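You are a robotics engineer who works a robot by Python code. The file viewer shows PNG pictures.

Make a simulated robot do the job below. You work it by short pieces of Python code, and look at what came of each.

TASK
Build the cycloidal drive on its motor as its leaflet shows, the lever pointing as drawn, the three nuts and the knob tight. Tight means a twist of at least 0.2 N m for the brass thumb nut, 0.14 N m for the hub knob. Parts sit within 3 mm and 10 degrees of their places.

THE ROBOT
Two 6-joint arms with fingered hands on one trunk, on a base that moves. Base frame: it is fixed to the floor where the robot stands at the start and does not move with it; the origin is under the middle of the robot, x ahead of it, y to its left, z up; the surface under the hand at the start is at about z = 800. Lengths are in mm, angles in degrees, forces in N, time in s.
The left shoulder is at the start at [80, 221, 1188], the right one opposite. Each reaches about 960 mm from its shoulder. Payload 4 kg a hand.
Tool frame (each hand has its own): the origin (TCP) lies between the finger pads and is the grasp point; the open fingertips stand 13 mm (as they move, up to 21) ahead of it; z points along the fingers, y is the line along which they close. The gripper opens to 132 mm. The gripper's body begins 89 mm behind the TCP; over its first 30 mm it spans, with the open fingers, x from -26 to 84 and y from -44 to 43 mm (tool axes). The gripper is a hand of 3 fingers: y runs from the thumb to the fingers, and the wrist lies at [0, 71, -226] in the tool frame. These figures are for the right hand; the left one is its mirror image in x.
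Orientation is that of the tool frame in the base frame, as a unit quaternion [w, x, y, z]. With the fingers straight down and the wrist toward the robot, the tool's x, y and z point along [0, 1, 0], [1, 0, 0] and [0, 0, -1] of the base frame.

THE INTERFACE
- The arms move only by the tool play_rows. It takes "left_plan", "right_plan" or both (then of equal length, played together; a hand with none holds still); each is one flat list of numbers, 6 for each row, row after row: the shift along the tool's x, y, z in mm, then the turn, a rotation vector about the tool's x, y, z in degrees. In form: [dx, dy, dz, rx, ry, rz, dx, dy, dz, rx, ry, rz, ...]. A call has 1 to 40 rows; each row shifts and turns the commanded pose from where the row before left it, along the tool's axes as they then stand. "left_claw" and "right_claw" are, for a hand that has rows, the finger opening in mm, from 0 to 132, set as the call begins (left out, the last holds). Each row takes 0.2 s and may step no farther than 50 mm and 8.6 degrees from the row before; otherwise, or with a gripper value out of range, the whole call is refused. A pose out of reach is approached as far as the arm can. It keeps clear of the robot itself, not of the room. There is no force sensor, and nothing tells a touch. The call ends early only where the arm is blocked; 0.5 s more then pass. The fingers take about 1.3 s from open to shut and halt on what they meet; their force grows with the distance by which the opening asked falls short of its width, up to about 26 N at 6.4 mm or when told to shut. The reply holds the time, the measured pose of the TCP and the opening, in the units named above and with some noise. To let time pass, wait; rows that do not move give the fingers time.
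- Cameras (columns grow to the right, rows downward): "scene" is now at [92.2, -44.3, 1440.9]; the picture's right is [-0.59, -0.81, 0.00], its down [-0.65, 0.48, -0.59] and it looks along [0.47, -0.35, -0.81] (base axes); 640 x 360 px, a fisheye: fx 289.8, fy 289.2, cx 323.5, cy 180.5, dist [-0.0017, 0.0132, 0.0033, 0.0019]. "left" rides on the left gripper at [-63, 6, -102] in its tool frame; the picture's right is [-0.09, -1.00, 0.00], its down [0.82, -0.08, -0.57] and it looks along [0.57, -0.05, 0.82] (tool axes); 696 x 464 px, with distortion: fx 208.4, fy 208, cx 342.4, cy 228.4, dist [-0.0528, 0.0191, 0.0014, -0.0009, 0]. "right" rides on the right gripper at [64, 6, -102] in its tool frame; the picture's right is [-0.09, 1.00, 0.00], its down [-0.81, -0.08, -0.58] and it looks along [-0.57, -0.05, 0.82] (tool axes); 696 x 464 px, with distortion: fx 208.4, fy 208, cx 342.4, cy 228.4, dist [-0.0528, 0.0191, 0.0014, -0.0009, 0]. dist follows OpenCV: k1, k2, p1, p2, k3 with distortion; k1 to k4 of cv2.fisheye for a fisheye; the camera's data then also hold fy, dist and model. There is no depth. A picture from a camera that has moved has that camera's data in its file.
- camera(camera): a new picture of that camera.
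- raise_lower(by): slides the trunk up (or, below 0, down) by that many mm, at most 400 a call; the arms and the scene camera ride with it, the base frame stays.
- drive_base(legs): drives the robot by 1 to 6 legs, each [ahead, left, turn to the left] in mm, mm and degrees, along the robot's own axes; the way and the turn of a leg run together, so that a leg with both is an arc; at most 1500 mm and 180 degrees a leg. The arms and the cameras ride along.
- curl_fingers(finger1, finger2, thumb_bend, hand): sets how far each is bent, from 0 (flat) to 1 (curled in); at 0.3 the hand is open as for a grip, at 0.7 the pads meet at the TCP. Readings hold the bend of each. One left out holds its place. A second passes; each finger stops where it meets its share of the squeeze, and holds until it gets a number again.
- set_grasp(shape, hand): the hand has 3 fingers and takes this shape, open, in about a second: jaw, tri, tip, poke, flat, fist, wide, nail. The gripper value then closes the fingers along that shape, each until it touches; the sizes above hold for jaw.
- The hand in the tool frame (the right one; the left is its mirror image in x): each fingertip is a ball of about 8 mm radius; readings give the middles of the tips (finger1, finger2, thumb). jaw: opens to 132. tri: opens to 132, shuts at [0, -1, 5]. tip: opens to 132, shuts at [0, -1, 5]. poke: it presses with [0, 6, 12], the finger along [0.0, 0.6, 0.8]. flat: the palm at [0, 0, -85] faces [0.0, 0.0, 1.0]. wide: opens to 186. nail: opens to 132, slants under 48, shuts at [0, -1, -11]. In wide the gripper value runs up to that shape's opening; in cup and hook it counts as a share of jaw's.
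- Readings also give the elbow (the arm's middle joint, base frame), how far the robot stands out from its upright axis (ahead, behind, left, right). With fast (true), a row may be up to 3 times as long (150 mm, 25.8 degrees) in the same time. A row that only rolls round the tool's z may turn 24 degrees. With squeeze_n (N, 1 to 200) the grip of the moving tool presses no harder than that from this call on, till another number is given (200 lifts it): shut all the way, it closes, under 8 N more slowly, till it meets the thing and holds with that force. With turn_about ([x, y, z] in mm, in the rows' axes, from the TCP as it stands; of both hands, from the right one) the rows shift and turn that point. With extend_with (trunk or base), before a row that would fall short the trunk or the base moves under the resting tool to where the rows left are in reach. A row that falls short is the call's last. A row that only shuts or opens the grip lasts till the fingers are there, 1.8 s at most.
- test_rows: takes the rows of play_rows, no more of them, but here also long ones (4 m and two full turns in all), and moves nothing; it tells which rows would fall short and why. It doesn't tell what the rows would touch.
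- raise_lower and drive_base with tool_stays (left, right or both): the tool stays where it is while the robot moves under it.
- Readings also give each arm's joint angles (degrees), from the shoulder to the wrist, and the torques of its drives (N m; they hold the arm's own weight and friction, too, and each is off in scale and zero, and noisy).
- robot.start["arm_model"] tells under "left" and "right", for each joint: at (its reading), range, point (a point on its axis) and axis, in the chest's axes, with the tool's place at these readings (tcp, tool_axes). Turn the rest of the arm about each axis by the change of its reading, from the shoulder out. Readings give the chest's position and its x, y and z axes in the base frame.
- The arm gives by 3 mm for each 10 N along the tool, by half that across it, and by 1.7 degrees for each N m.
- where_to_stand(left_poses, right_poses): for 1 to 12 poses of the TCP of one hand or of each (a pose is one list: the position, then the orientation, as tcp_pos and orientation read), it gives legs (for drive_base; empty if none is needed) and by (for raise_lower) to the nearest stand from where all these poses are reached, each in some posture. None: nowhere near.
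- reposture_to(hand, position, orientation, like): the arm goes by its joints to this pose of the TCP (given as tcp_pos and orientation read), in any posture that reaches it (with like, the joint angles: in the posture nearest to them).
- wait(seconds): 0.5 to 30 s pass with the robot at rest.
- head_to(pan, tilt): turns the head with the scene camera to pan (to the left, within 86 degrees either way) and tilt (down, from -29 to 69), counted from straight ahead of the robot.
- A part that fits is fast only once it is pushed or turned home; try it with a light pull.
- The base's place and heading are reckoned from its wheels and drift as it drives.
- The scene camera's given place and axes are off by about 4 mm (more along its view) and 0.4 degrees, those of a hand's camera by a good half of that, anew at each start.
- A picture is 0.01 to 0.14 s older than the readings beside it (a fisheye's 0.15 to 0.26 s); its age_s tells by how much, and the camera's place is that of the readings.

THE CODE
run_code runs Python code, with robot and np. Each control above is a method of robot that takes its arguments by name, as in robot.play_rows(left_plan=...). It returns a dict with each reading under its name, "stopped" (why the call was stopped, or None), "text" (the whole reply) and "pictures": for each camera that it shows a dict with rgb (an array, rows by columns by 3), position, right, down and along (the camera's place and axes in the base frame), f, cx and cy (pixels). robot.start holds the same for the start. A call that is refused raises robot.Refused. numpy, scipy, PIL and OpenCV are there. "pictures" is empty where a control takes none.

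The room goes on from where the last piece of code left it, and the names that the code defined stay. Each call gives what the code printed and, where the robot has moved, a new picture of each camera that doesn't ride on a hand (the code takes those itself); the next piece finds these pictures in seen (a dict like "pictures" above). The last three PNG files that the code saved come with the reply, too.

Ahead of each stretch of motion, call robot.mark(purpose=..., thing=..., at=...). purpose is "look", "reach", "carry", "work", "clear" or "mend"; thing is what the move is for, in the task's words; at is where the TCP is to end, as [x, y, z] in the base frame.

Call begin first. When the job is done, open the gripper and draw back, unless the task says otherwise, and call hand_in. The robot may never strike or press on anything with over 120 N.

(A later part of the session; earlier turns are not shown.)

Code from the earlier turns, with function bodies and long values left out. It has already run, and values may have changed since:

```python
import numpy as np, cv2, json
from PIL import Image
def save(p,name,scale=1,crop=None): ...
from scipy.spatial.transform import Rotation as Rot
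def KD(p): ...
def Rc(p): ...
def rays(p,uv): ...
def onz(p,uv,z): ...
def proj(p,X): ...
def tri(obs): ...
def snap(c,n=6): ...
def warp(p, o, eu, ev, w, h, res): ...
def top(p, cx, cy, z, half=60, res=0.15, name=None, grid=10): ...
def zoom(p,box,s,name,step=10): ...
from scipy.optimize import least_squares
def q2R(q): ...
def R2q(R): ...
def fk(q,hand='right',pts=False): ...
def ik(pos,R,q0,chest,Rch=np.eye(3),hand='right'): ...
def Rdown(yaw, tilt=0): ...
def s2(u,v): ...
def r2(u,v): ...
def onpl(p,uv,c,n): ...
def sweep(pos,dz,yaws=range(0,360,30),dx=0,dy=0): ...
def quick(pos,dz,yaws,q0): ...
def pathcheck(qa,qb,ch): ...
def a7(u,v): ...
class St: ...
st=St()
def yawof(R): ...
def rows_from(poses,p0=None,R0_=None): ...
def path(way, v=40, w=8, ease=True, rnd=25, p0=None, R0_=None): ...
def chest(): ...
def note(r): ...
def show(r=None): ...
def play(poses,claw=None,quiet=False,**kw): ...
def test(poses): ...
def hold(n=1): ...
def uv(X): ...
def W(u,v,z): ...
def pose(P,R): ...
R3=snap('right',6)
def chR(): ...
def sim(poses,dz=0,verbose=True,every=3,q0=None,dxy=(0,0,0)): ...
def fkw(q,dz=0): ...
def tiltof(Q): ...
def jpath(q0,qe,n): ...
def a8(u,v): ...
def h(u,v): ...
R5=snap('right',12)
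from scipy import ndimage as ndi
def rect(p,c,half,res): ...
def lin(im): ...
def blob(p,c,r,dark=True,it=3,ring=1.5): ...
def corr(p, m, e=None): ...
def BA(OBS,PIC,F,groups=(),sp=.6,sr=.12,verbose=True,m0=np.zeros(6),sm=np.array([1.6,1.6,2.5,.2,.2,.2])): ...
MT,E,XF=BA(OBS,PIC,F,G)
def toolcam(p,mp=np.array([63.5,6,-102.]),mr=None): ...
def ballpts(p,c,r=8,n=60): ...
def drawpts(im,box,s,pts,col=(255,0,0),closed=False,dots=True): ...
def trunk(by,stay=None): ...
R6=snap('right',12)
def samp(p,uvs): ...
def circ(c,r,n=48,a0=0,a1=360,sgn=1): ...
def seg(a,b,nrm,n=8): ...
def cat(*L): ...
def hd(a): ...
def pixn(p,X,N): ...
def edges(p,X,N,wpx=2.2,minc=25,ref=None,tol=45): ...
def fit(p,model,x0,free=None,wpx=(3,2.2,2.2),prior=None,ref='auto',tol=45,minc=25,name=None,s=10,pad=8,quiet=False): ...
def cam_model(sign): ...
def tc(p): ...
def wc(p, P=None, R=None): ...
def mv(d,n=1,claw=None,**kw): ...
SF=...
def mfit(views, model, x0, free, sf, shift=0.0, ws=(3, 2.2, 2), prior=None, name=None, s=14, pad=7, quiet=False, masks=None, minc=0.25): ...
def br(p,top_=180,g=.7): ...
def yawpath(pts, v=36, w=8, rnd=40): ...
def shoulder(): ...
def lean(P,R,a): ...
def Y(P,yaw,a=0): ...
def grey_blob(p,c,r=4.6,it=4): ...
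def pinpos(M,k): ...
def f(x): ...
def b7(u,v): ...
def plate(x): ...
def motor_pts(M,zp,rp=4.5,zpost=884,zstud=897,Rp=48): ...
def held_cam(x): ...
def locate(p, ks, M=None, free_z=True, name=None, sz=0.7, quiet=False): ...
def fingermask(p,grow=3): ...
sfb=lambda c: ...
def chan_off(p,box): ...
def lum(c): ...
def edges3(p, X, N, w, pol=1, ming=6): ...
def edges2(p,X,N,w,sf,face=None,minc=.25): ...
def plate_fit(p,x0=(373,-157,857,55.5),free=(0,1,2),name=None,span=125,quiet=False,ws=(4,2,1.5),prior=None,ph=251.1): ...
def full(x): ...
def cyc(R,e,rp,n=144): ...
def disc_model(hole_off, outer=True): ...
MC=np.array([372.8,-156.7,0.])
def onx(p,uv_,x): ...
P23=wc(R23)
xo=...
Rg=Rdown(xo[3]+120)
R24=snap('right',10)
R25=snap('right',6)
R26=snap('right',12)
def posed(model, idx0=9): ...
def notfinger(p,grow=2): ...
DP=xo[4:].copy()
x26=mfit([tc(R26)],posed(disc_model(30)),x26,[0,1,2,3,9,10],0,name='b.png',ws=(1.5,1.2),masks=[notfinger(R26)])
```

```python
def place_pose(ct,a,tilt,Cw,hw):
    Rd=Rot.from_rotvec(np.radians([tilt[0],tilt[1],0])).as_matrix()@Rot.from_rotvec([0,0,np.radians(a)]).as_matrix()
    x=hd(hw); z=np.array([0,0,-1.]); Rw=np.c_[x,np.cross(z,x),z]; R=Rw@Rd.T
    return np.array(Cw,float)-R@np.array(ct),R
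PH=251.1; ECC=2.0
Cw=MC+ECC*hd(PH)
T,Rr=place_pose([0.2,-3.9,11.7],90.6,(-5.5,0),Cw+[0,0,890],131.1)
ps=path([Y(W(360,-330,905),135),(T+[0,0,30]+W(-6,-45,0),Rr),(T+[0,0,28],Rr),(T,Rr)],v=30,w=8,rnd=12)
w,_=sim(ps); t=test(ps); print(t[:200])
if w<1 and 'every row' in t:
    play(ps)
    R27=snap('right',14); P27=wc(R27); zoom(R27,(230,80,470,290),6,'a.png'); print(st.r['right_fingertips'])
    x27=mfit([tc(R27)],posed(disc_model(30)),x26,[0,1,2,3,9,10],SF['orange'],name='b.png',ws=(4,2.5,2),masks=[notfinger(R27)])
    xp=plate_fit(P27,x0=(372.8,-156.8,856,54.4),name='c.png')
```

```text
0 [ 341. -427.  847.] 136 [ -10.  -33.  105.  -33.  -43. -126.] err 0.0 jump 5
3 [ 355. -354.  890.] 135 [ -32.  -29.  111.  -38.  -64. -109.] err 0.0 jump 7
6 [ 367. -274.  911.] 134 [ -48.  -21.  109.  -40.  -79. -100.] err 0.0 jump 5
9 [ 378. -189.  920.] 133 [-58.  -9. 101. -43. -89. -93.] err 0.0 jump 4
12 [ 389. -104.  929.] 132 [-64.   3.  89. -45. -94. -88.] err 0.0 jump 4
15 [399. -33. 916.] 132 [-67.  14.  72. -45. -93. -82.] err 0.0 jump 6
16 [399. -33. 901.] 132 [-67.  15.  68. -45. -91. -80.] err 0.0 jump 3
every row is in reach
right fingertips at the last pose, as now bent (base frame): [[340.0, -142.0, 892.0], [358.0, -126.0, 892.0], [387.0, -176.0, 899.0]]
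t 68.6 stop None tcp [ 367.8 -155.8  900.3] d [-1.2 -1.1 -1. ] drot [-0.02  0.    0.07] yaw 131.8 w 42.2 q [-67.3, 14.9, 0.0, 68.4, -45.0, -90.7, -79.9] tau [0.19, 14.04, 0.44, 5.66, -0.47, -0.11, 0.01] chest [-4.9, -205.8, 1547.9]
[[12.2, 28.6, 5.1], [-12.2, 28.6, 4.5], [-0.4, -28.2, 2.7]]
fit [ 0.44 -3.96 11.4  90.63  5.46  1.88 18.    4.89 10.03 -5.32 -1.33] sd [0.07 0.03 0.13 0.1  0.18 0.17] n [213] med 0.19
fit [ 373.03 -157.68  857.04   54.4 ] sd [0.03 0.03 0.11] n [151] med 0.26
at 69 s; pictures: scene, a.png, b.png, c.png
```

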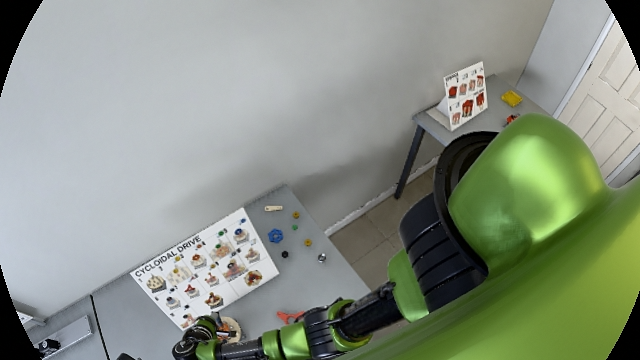

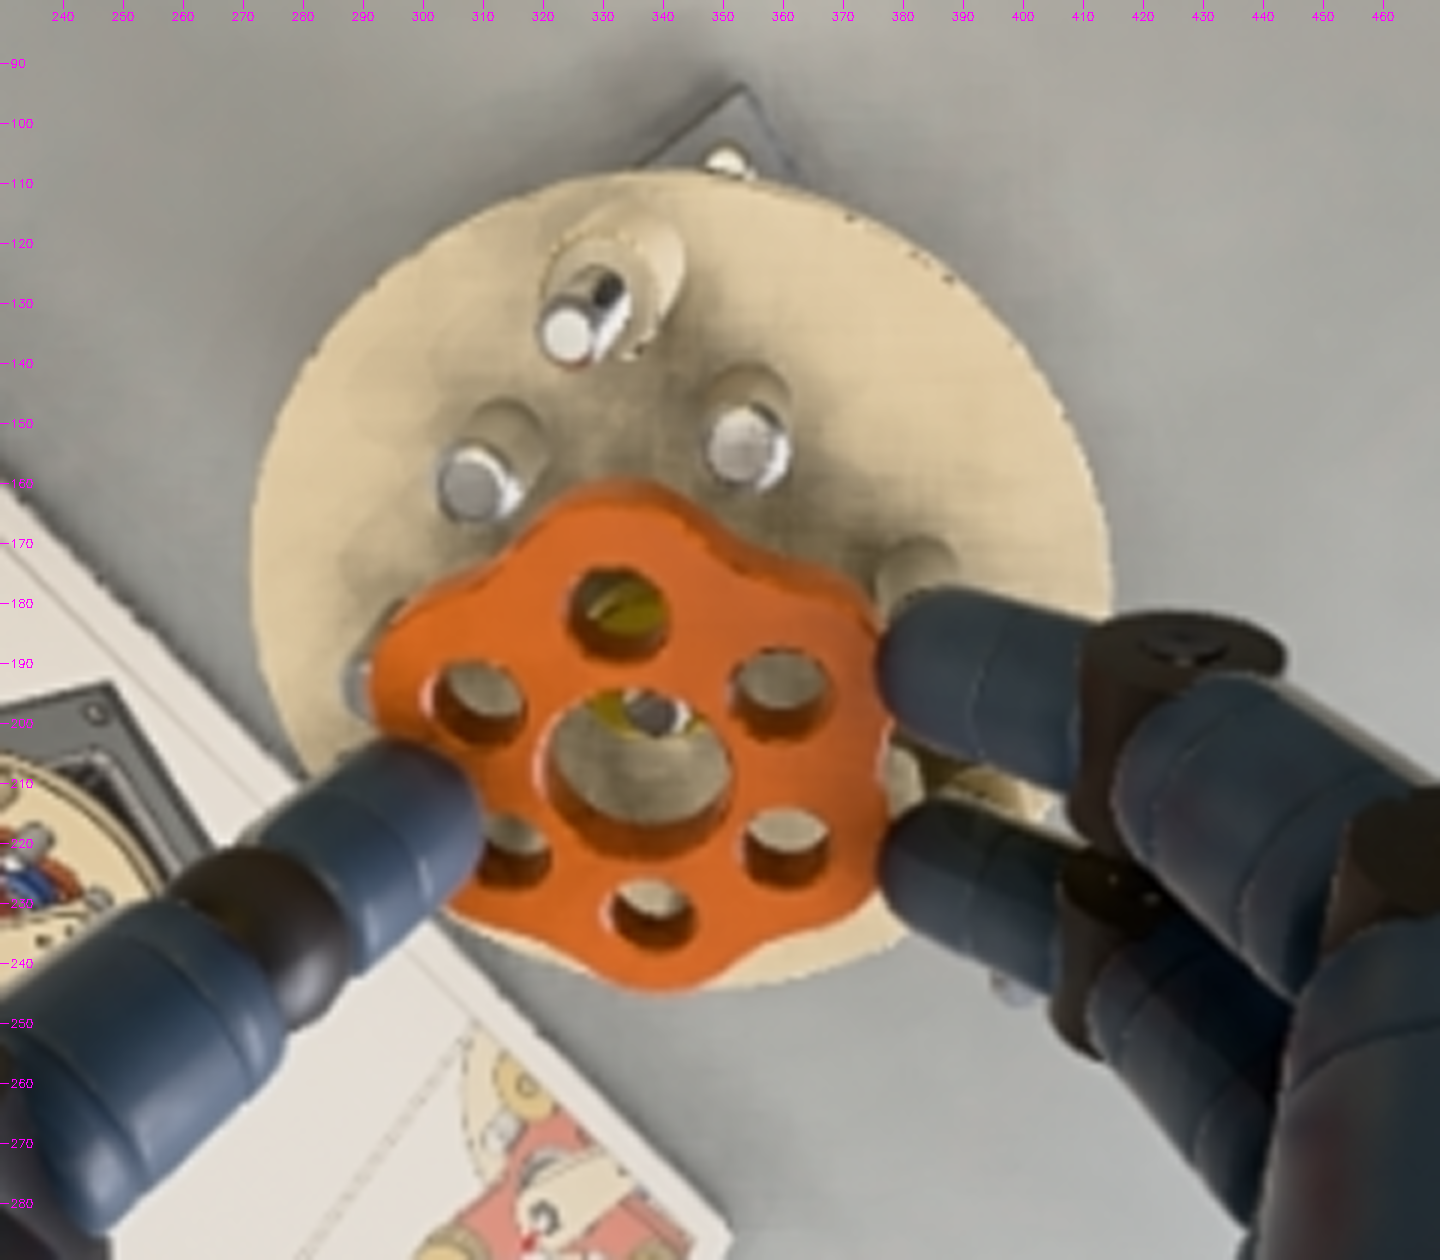

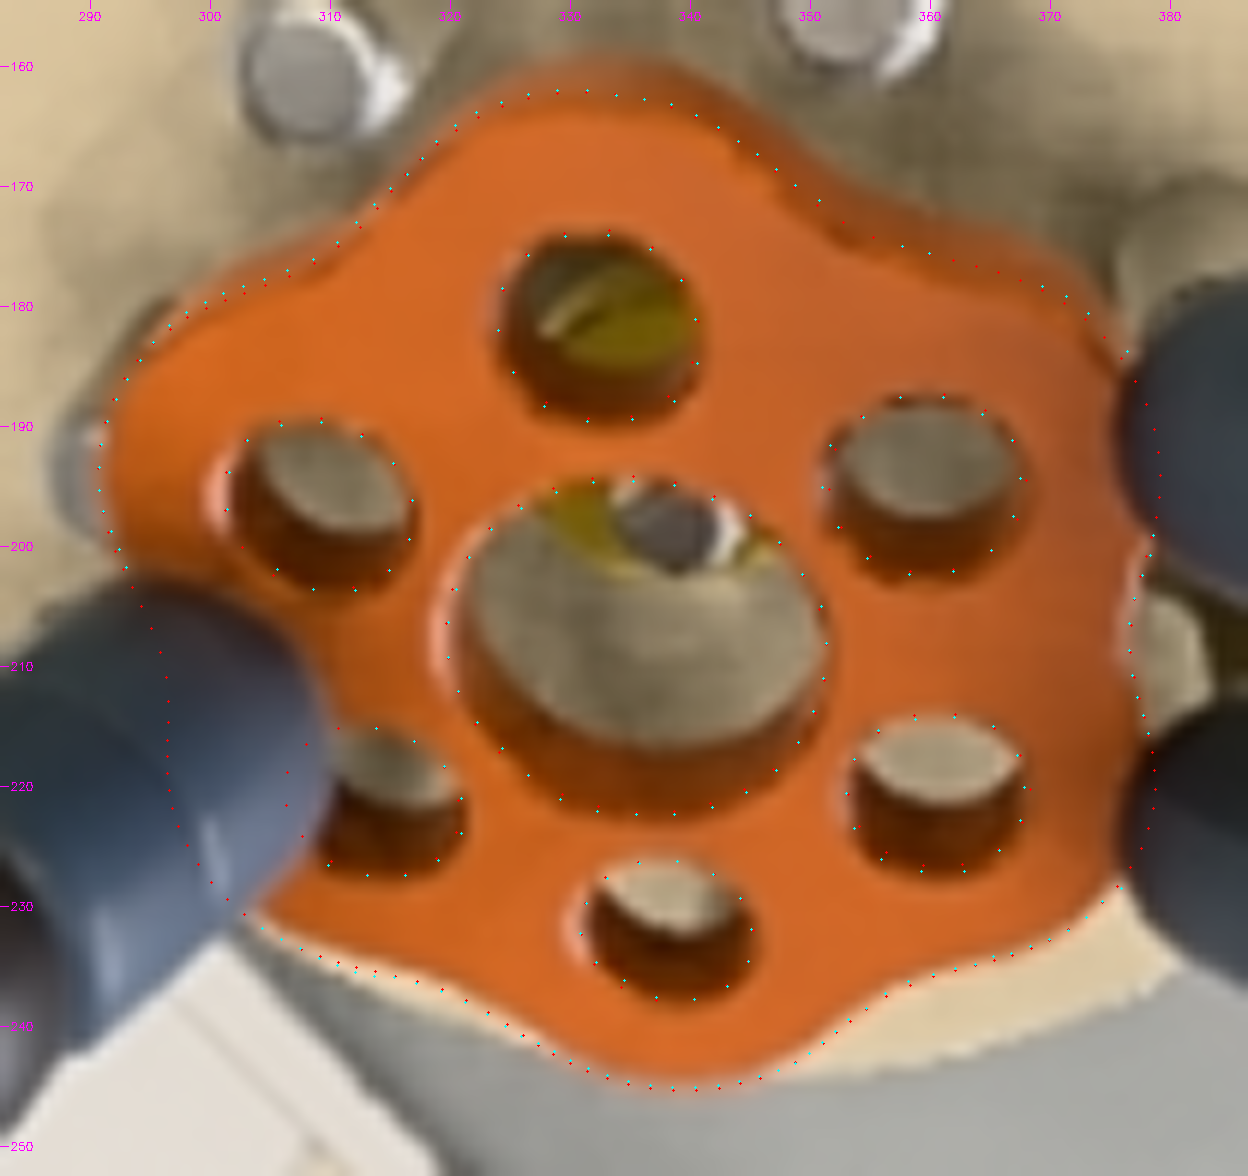

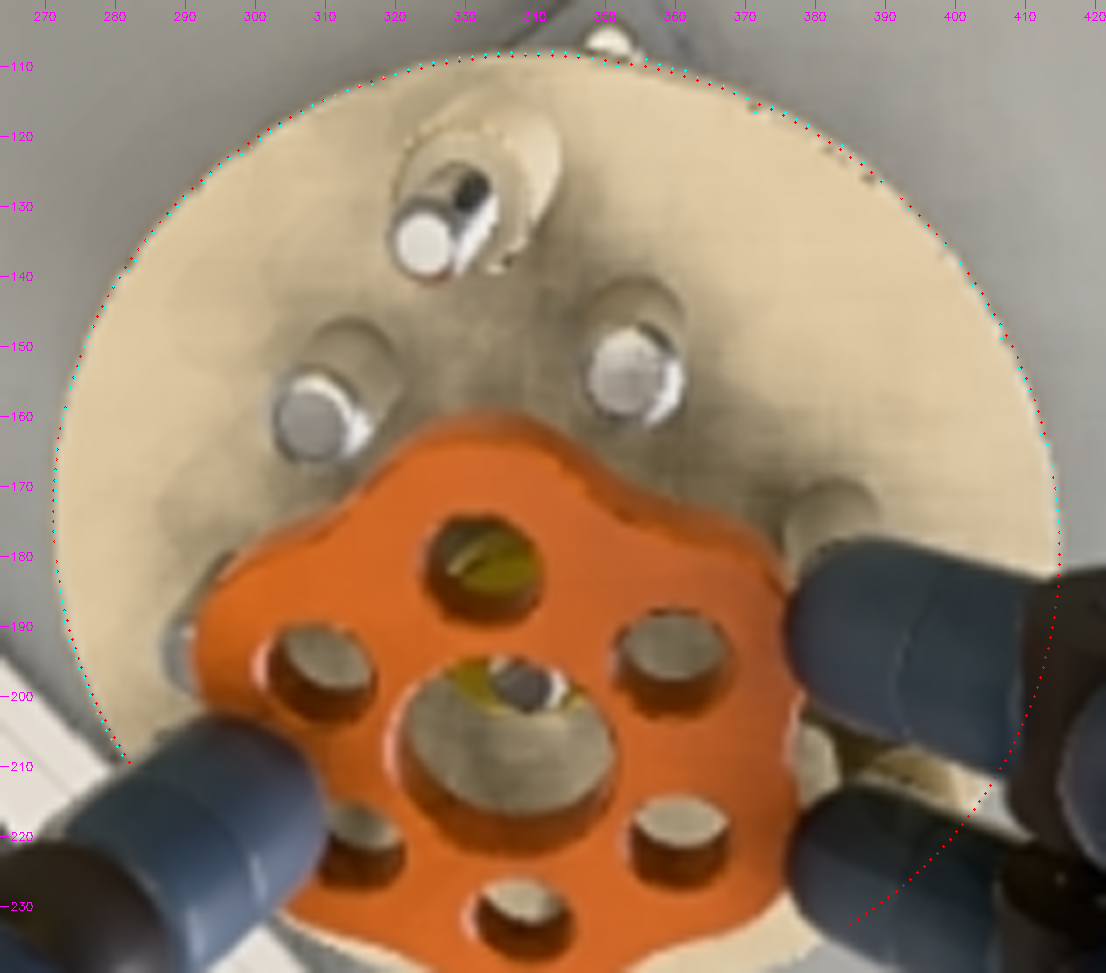

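```python
def ang(p,xp,uv_,dz):
    X=onz(p,uv_,xp[2]+dz)-xp[:3]; return np.hypot(X[0],X[1]).round(2),(np.degrees(np.arctan2(X[1],X[0]))%360).round(2)
print(ang(P27,xp,(323.7,135.3),39.5),ang(P27,xp,(307.8,160.7),17.6),ang(P27,xp,(352.7,154.3),17.6),ang(P27,xp,(338,198.6),16.3))
ct=[0.3,-3.95,11.5]
Cw=np.r_[xp[:2],0]+ECC*hd(PH)
T,Rr=place_pose(ct,90.6,(-5.5,-.7),Cw+[0,0,xp[2]+17.6+6.3+1.5],131.1)
play(path([(T,Rr)],v=4))
R28=snap('right',14); P28=wc(R28); zoom(R28,(250,100,440,270),7,'a.png')
xp=plate_fit(P28,x0=xp)
x28=mfit([tc(R28)],posed(disc_model(30)),x27,[0,1,2,3,9,10],SF['orange'],ws=(2.5,2),masks=[notfinger(R28)])
print('disc centre - cam centre',(st.p+st.R@x28[:3]-(xp[:3]+ECC*hd(PH))))
```

```text
(np.float64(46.47), np.float64(221.75)) (np.float64(32.78), np.float64(252.35)) (np.float64(32.49), np.float64(200.38)) (np.float64(0.59), np.float64(316.35))
t 70.3 stop None tcp [ 367.4 -157.1  892.5] d [-2.  -1.6 -1. ] drot [0.09 0.09 0.18] yaw 131.9 w 42.2 q [-67.1, 15.3, 0.0, 66.5, -44.9, -89.9, -79.5] tau [1.0, 13.27, 0.53, 5.98, -0.59, -0.21, -0.06] chest [-4.8, -205.5, 1547.9]
fit [ 373.49 -157.29  856.95   54.4 ] sd [0.03 0.03 0.11] n [143] med 0.24
fit [ 0.44 -3.98 11.35 90.5   5.46  1.88 18.    4.89 10.03 -6.11 -0.42] sd [0.07 0.02 0.13 0.1  0.17 0.16] n [211] med 0.15
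disc centre - cam centre [-0.55 -0.49 25.64]
at 70 s; pictures: scene, a.png
```

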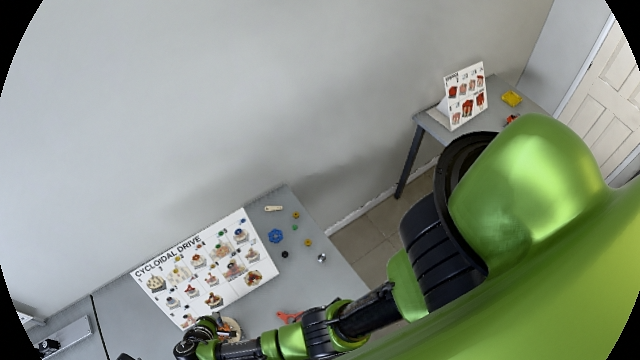

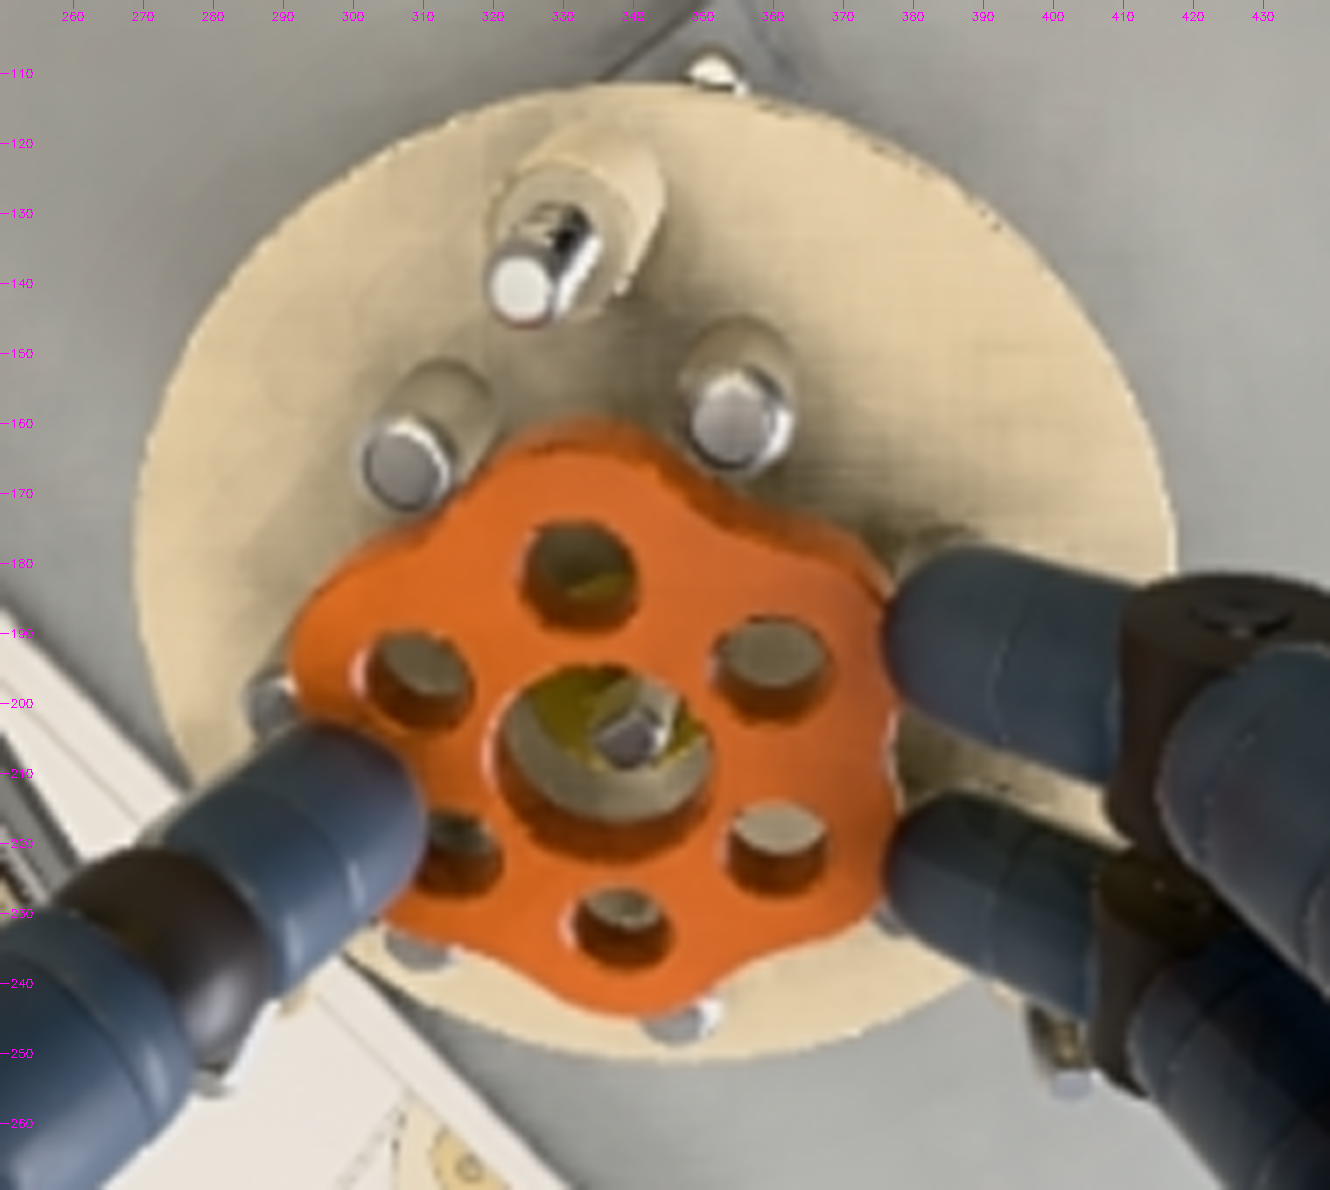

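```python
PH=251.6
Cw=np.r_[xp[:2],0]+ECC*hd(PH)
T,Rr=place_pose([0.35,-3.97,11.45],90.55,(-5.7,-.6),Cw+[0,0,xp[2]+17.6+6.3+0.7],131.6)
play([(T,Rr),(T-[0,0,1.5],Rr),(T-[0,0,3],Rr),(T-[0,0,4.5],Rr)])
R29=snap('right',12); P29=wc(R29); zoom(R29,(250,100,440,270),7,'a.png')
xp2=plate_fit(P29,x0=xp)
x29=mfit([tc(R29)],posed(disc_model(30)),x28,[0,1,2,3,9,10],SF['orange'],ws=(2.5,2),masks=[notfinger(R29)])
print('disc centre - cam centre',(st.p+st.R@x29[:3]-(xp2[:3]+ECC*hd(PH))),st.r['right_fingertips'])
```

```text
t 71.3 stop None tcp [ 368.4 -153.   890.4] d [-1.4  2.1  2.4] drot [-0.06  0.23  0.23] yaw 132.4 w 42.5 q [-67.3, 15.8, 0.0, 65.4, -45.1, -89.3, -79.3] tau [1.74, 10.54, 0.41, 3.43, -0.33, 0.02, 0.04] chest [-5.9, -206.9, 1548.0]
fit [ 373.82 -158.85  853.71   54.4 ] sd [0.03 0.03 0.1 ] n [147] med 0.26
fit [ 0.62 -4.38 10.83 90.51  5.46  1.88 18.    4.89 10.03 -6.55  0.25] sd [0.06 0.03 0.12 0.1  0.16 0.16] n [213] med 0.16
disc centre - cam centre [-0.3   1.13 24.  ] [[12.1, 27.6, 4.3], [-12.2, 28.6, 4.5], [-0.4, -28.2, 2.7]]
at 71 s; pictures: scene, a.png
```

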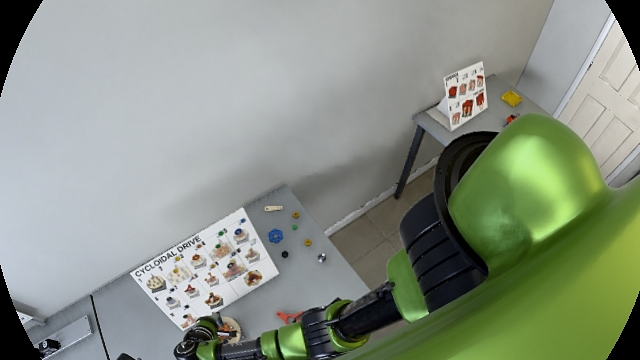

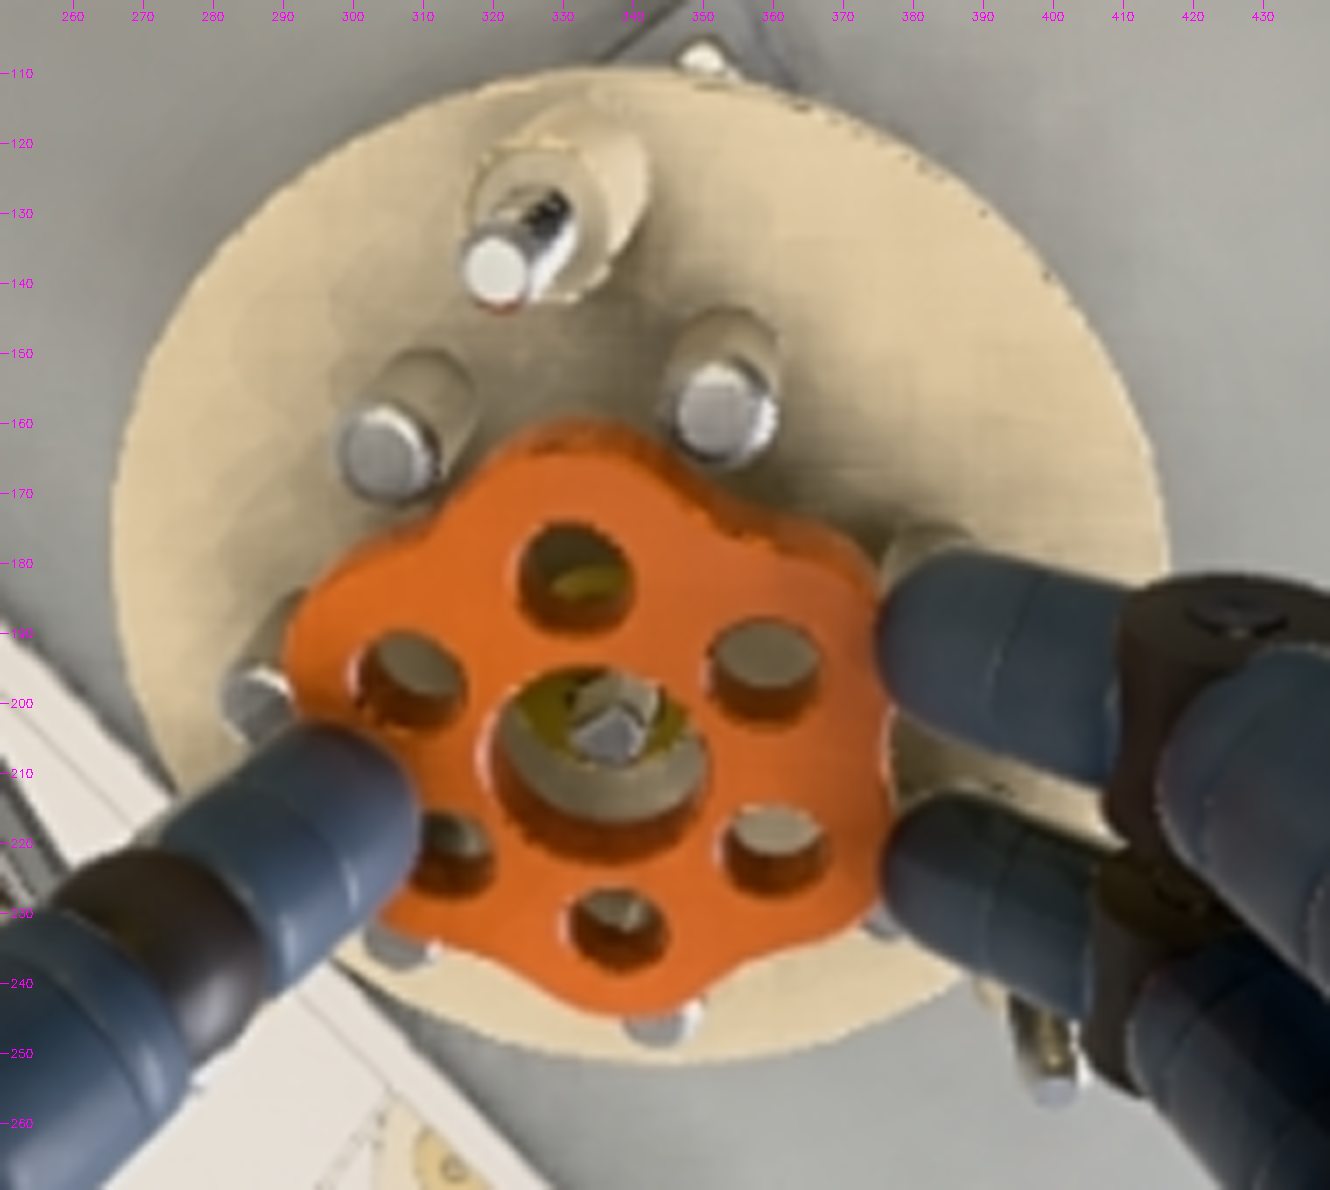

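```python
def disc_state(x0,name=None,col='orange',off=30,sign=1,n=10):
    p=snap('right',n); P=wc(p); xp=plate_fit(P,x0=st.xp,quiet=True); 
    x=mfit([tc(p)],posed(disc_model(off)),x0,[0,1,2,3,9,10],SF[col],ws=(2.5,2),masks=[notfinger(p)] if col=='orange' else None,quiet=True)
    d=st.p+st.R@x[:3]-(xp[:3]+sign*ECC*hd(PH)); print('plate',xp[:3].round(2),'in hand',x[[0,1,2,3,9,10]].round(2),'offset',d.round(2))
    if name: zoom(p,(250,100,440,270),7,name)
    st.last=p; return x,xp,d
st.xp=xp.copy()
mv([0.1,-0.5,3.8],2)
x,xp,d=disc_state(x29,'a.png')
```

```text
t 72.1 stop None tcp [ 368.1 -155.7  889.9] d [-1.8 -0.1 -1.9] drot [-0.17  0.19  0.23] yaw 132.4 w 42.3 q [-67.3, 15.6, 0.0, 65.8, -45.2, -89.5, -79.5] tau [0.41, 12.61, 0.48, 5.65, -0.61, -0.34, 0.01] chest [-4.2, -205.9, 1548.7]
plate [ 373.5  -157.94  856.87] in hand [ 0.42 -4.3  11.24 90.51 -6.52 -0.08] offset [ 0.25 -0.12 24.22]
at 72 s; pictures: scene, a.png
```

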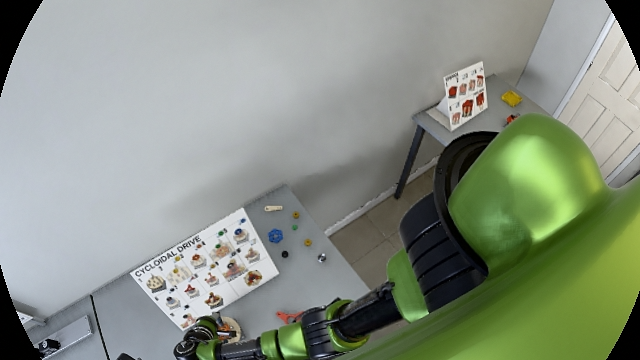

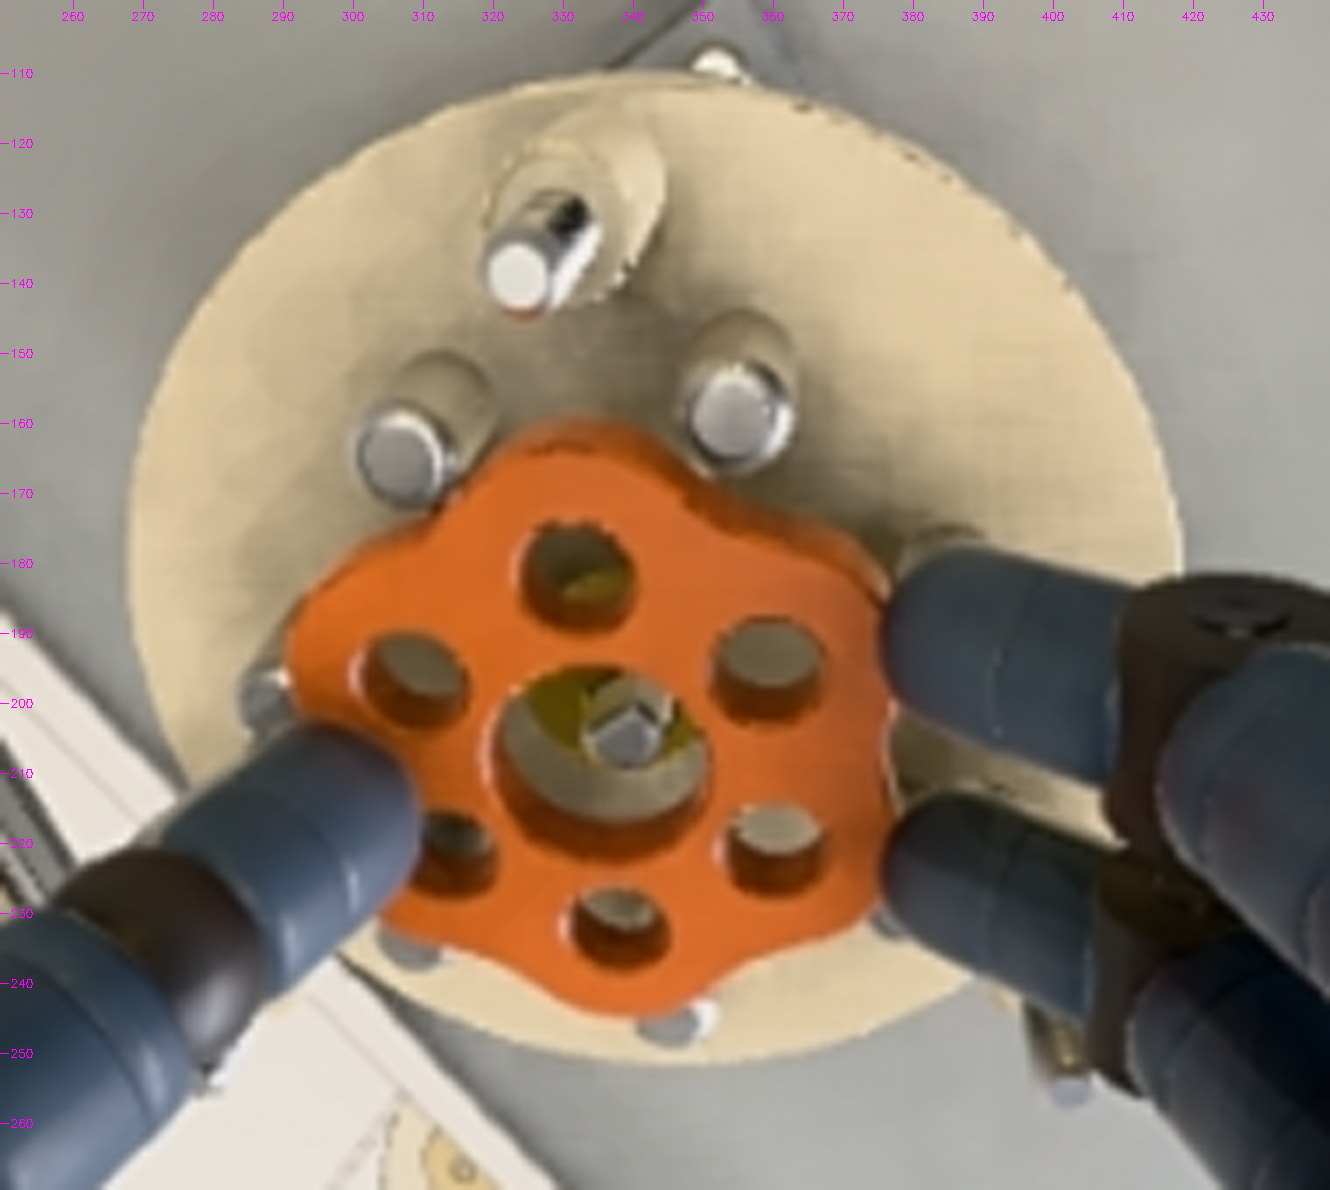

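```python
def about(pt_tool,rv_tool,dw=(0,0,0),n=3):
    out=[]; c=st.p+st.R@np.array(pt_tool,float)
    for i in range(1,n+1):
        R=st.R@Rot.from_rotvec(np.radians(np.array(rv_tool,float))*i/n).as_matrix(); out.append((c+np.array(dw)*i/n-R@np.array(pt_tool,float),R))
    return out
play(about([0,26,14],[-3,0,0],(-0.2,0,-0.6),3))
x,xp,d=disc_state(x,'a.png'); print(st.r['right_fingertips'])
```

```text
t 73.0 stop None tcp [ 368.9 -155.4  889.2] d [-1.3  0.8 -0.7] drot [-0.08  0.17  0.21] yaw 132.4 w 42.3 q [-65.8, 15.2, 0.0, 66.9, -42.4, -88.5, -81.0] tau [0.82, 10.97, 0.27, 4.66, -0.2, -0.38, -0.16] chest [-4.2, -206.0, 1548.9]
plate [ 373.42 -158.04  856.13] in hand [ 0.27 -4.36 11.46 90.49 -6.52 -0.3 ] offset [ 0.45 -0.18 22.58]
[[11.4, 29.1, 4.8], [-12.2, 28.6, 4.5], [-0.4, -28.2, 2.7]]
at 73 s; pictures: scene, a.png
```

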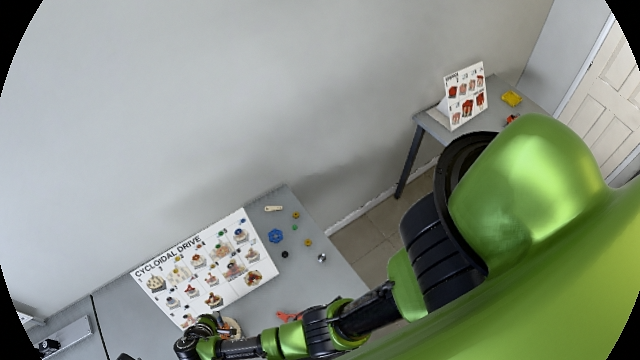

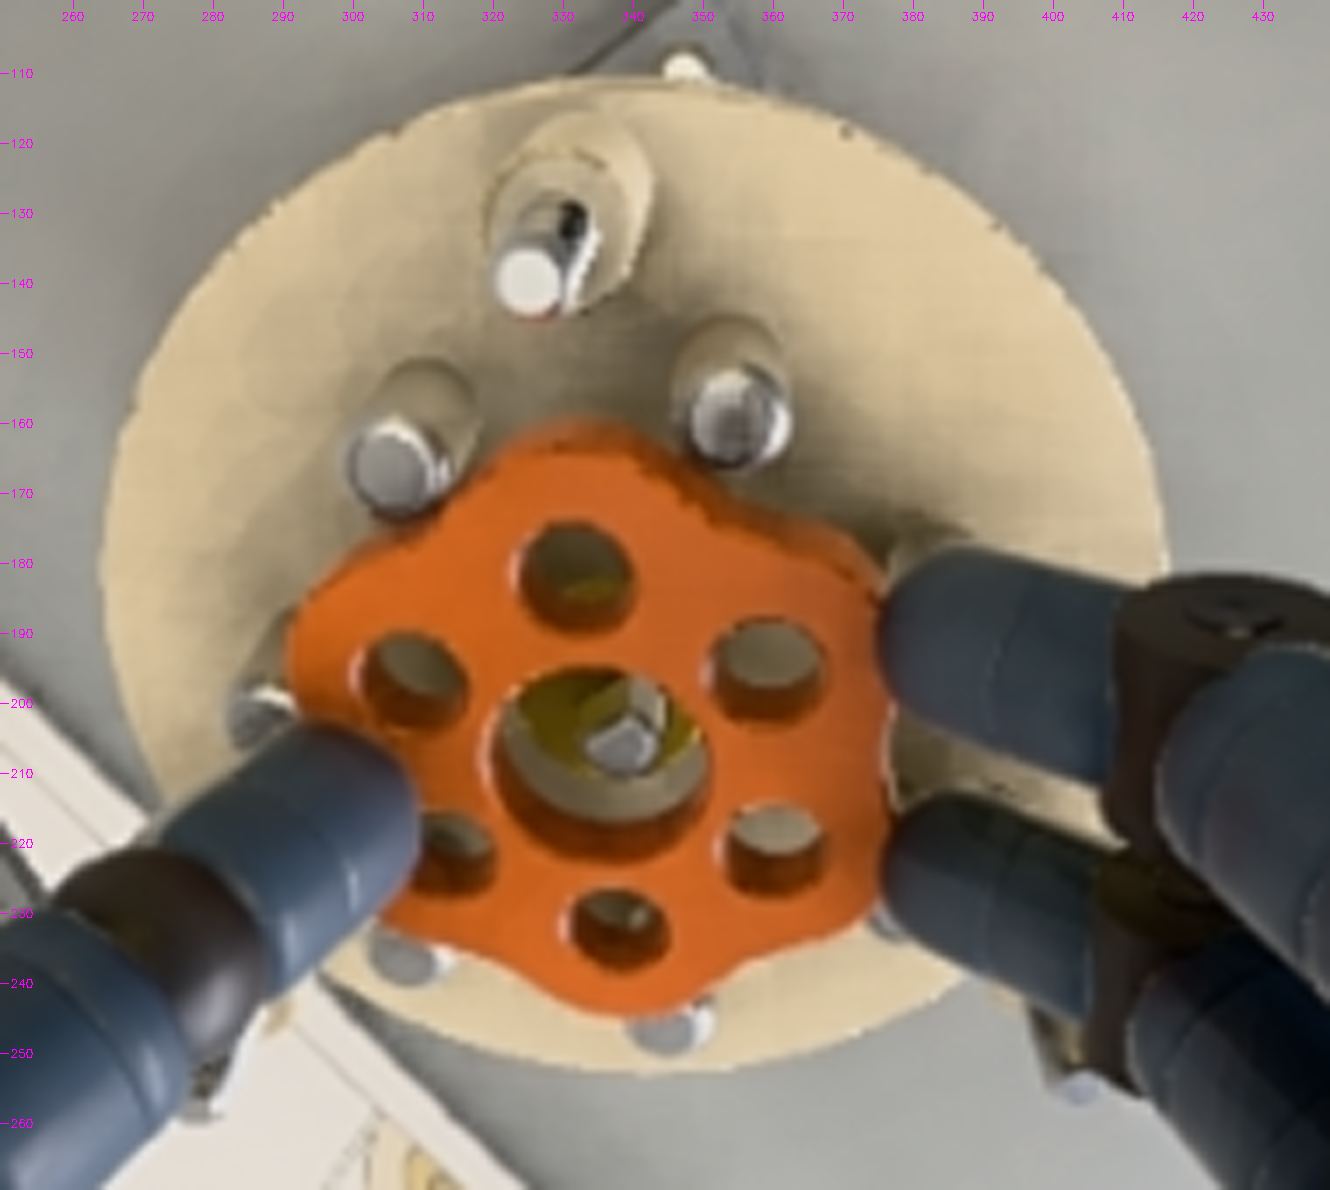

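```python
robot.mark(purpose='clear',thing='orange disc',at=(st.p+[0,0,30]).tolist())
play([(st.p+[0,0,0.6],st.R)],claw=56)
R30=snap('right',14); P30=wc(R30); zoom(R30,(250,100,440,270),7,'a.png')
xp=plate_fit(P30,x0=st.xp)
xd=mfit([P30],posed(disc_model(30)),np.r_[xp[:3]+ECC*hd(PH)+[0,0,7.5],PH,DP,0,0],[0,1,2,3,9,10],SF['orange'],ws=(4,2.5,2),masks=[notfinger(R30)],name='b.png')
print('disc - cam centre',xd[:3]-xp[:3]-ECC*hd(PH))
```

```text
t 74.3 stop None tcp [ 368.9 -155.6  889. ] d [-1.3  0.6 -1.5] drot [-0.15  0.02  0.21] yaw 132.4 w 56.6 q [-65.8, 15.2, 0.0, 66.8, -42.5, -88.5, -81.0] tau [0.96, 13.16, 0.43, 5.93, -0.58, -0.26, -0.06] chest [-4.4, -205.9, 1548.8]
fit [ 373.51 -157.89  857.08   54.4 ] sd [0.03 0.03 0.12] n [139] med 0.23
fit [ 373.85 -159.66  863.17  251.02    5.46    1.88   18.      4.89   10.03   -0.13   -0.46] sd [0.06 0.04 0.14 0.11 0.2  0.2 ] n [225] med 0.18
disc - cam centre [0.97 0.12 6.09]
at 74 s; pictures: scene, a.png, b.png
```

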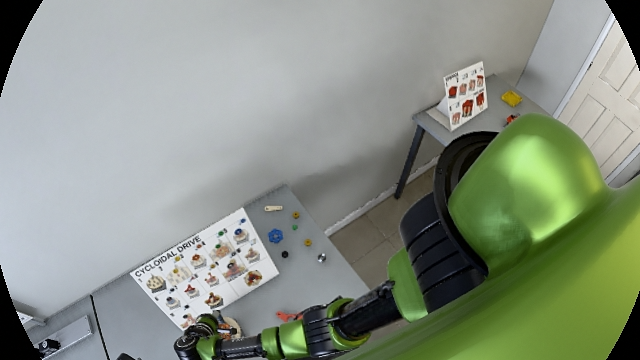

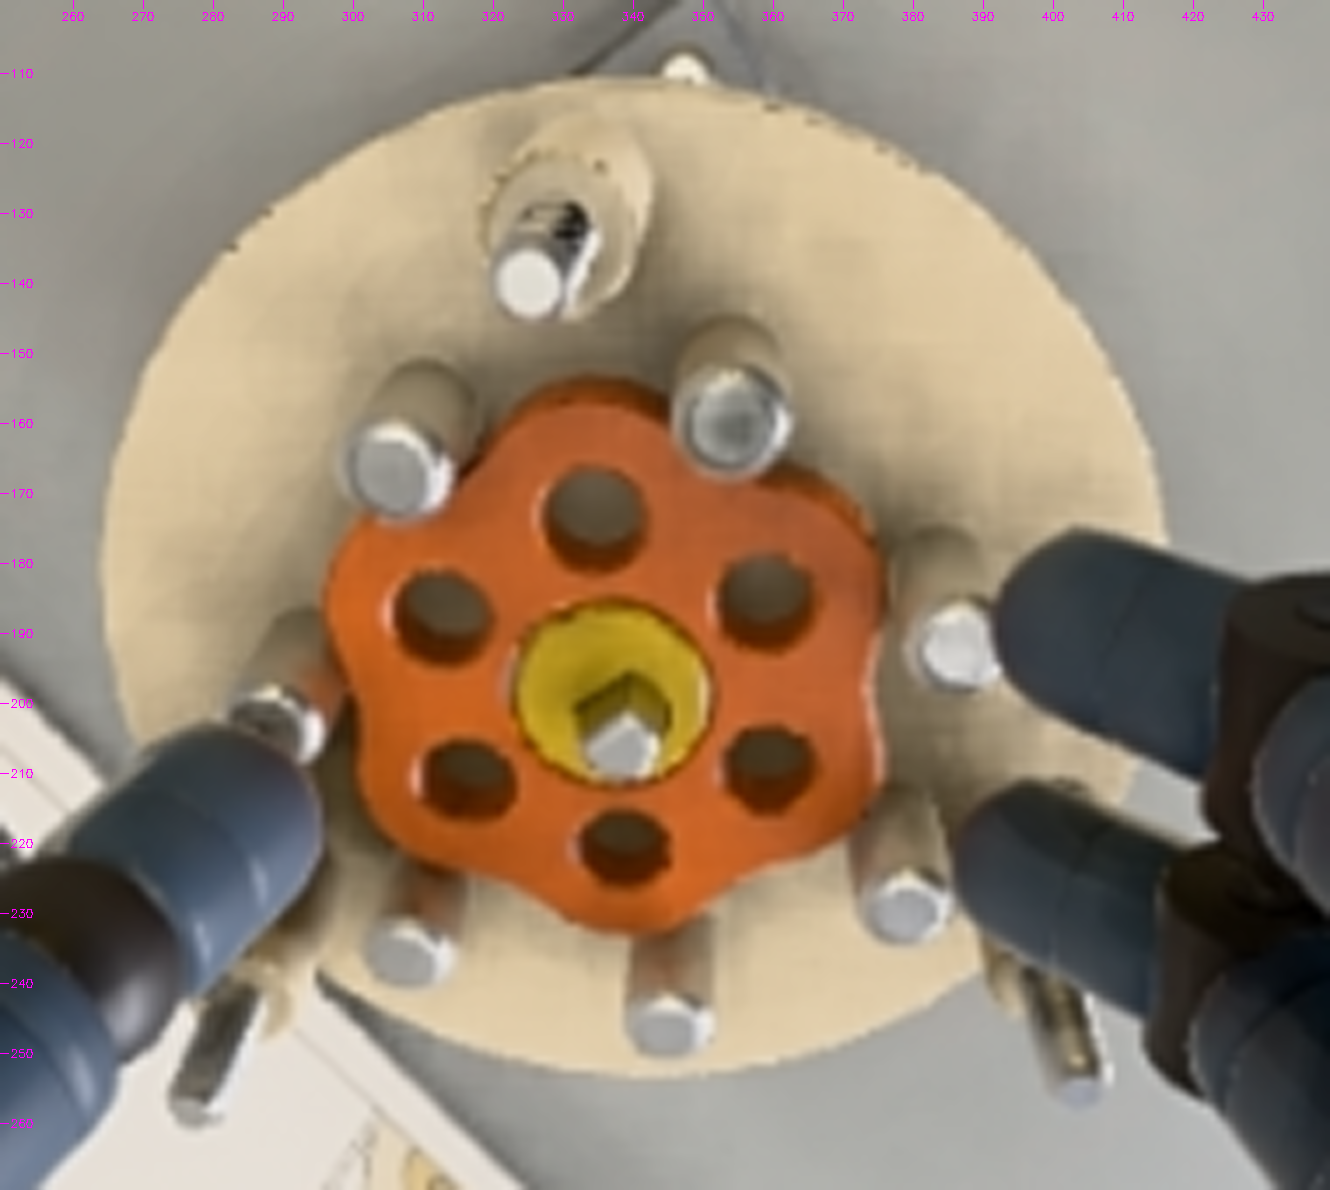

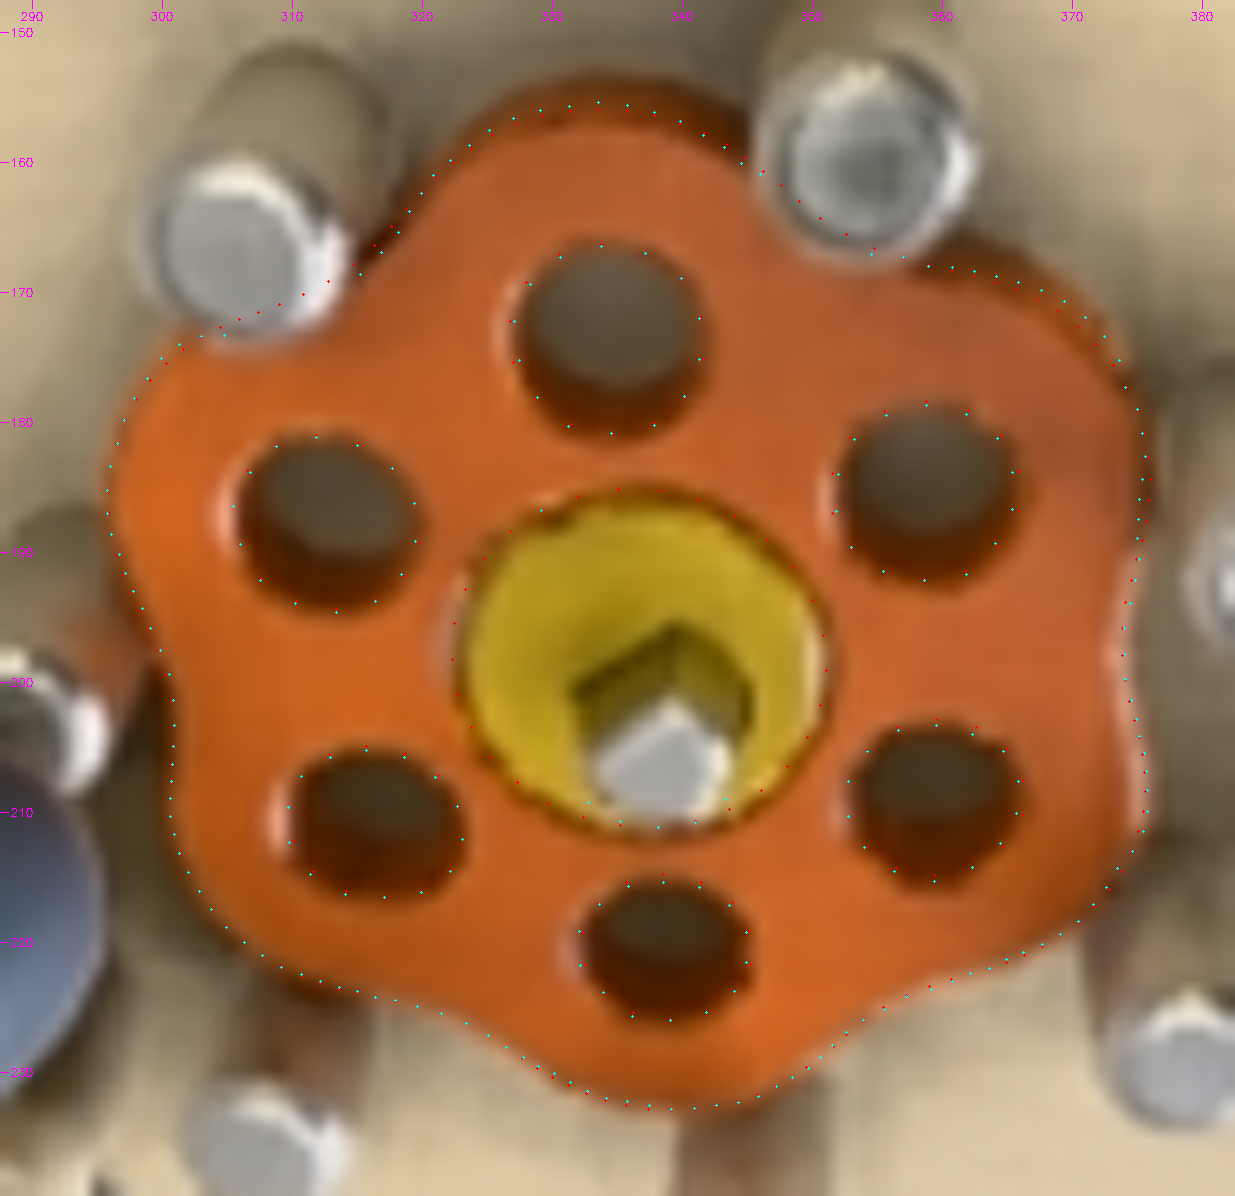

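```python
def z7(u,v): return (250+u/7-.5,100+v/7-.5)
xp=plate_fit(P30,x0=(374,-157.5,855.6,55))
ob={0:z7(388,468),6:z7(727,424),5:z7(958,650),4:z7(902,912),3:z7(667,1028),2:z7(408,957)}
os_={2:z7(529,283),0:z7(198,1108),1:z7(1080,1088)}
def f(x):
    r=[proj(P30,np.r_[xp[:2]+x[5:7],xp[2]+x[0]]+x[1]*hd(x[2]+k*360/7))-u for k,u in ob.items()]
    r+=[proj(P30,np.r_[xp[:2]+x[5:7],xp[2]+x[3]]+x[4]*hd(x[2]+90+120*k))-u for k,u in os_.items()]
    return np.r_[np.concatenate(r)/.25,x[5:7]/.1]
s=least_squares(f,[17.8,33,251.5,40,46.5,0,0]); print(s.x.round(2),(s.fun*.25).round(1))
print('shaft',[(z,(onz(P30,z7(620,752),xp[2]+z)-xp[:3]).round(2)) for z in (15,16,17)])
xd=mfit([P30],disc_model(30),np.r_[xd[:4],DP],[0,1,2,3],0,ws=(1.5,1.2),masks=[notfinger(R30)]); print('disc',xd[:3]-xp[:3])
g=XF['gh']
Vg=[corr(R5,MT,E['R5']),corr(R6,MT),corr(R3,MT,E['R3'])]
xg=mfit(Vg[:2],cam_model(-1),np.r_[453.4,-627,806,257,9.55,2,4.45,3.1],[0,1,3],1,shift=1,name='a.png',ws=(2.5,2,1.5),s=24)
```

```text
fit [ 374.15 -157.54  855.52   55.  ] sd [0.03 0.03 0.12] n [139] med 0.25
[ 18.16  32.97 251.28  39.44  46.92   0.08  -0.14] [ 0.5  0.6  0.3  0.1  0.3 -0.4  0.5 -0.3  0.1 -0.  -0.3  0.2 -0.   0.1 -0.6  0.1 -0.3 -0.3  0.2 -0.3]
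shaft [(15, array([ 0.84,  0.53, 15.  ])), (16, array([ 0.36,  0.25, 16.  ])), (17, array([-0.12, -0.02, 17.  ]))]
fit [ 374.05 -159.35  862.99  250.53    5.46    1.88   18.      4.89   10.03] sd [0.07 0.04 0.12 0.1 ] n [238] med 0.27
disc [-0.09 -1.8   7.47]
fit [ 453.84 -626.87  806.    256.59    9.55    2.      4.45    3.1 ] sd [0.74 0.72 1.56] n [67, 62] med 0.2 sh [[-0.3, -0.2], [0.3, 0.2]]
at 74 s; pictures: a.png
```

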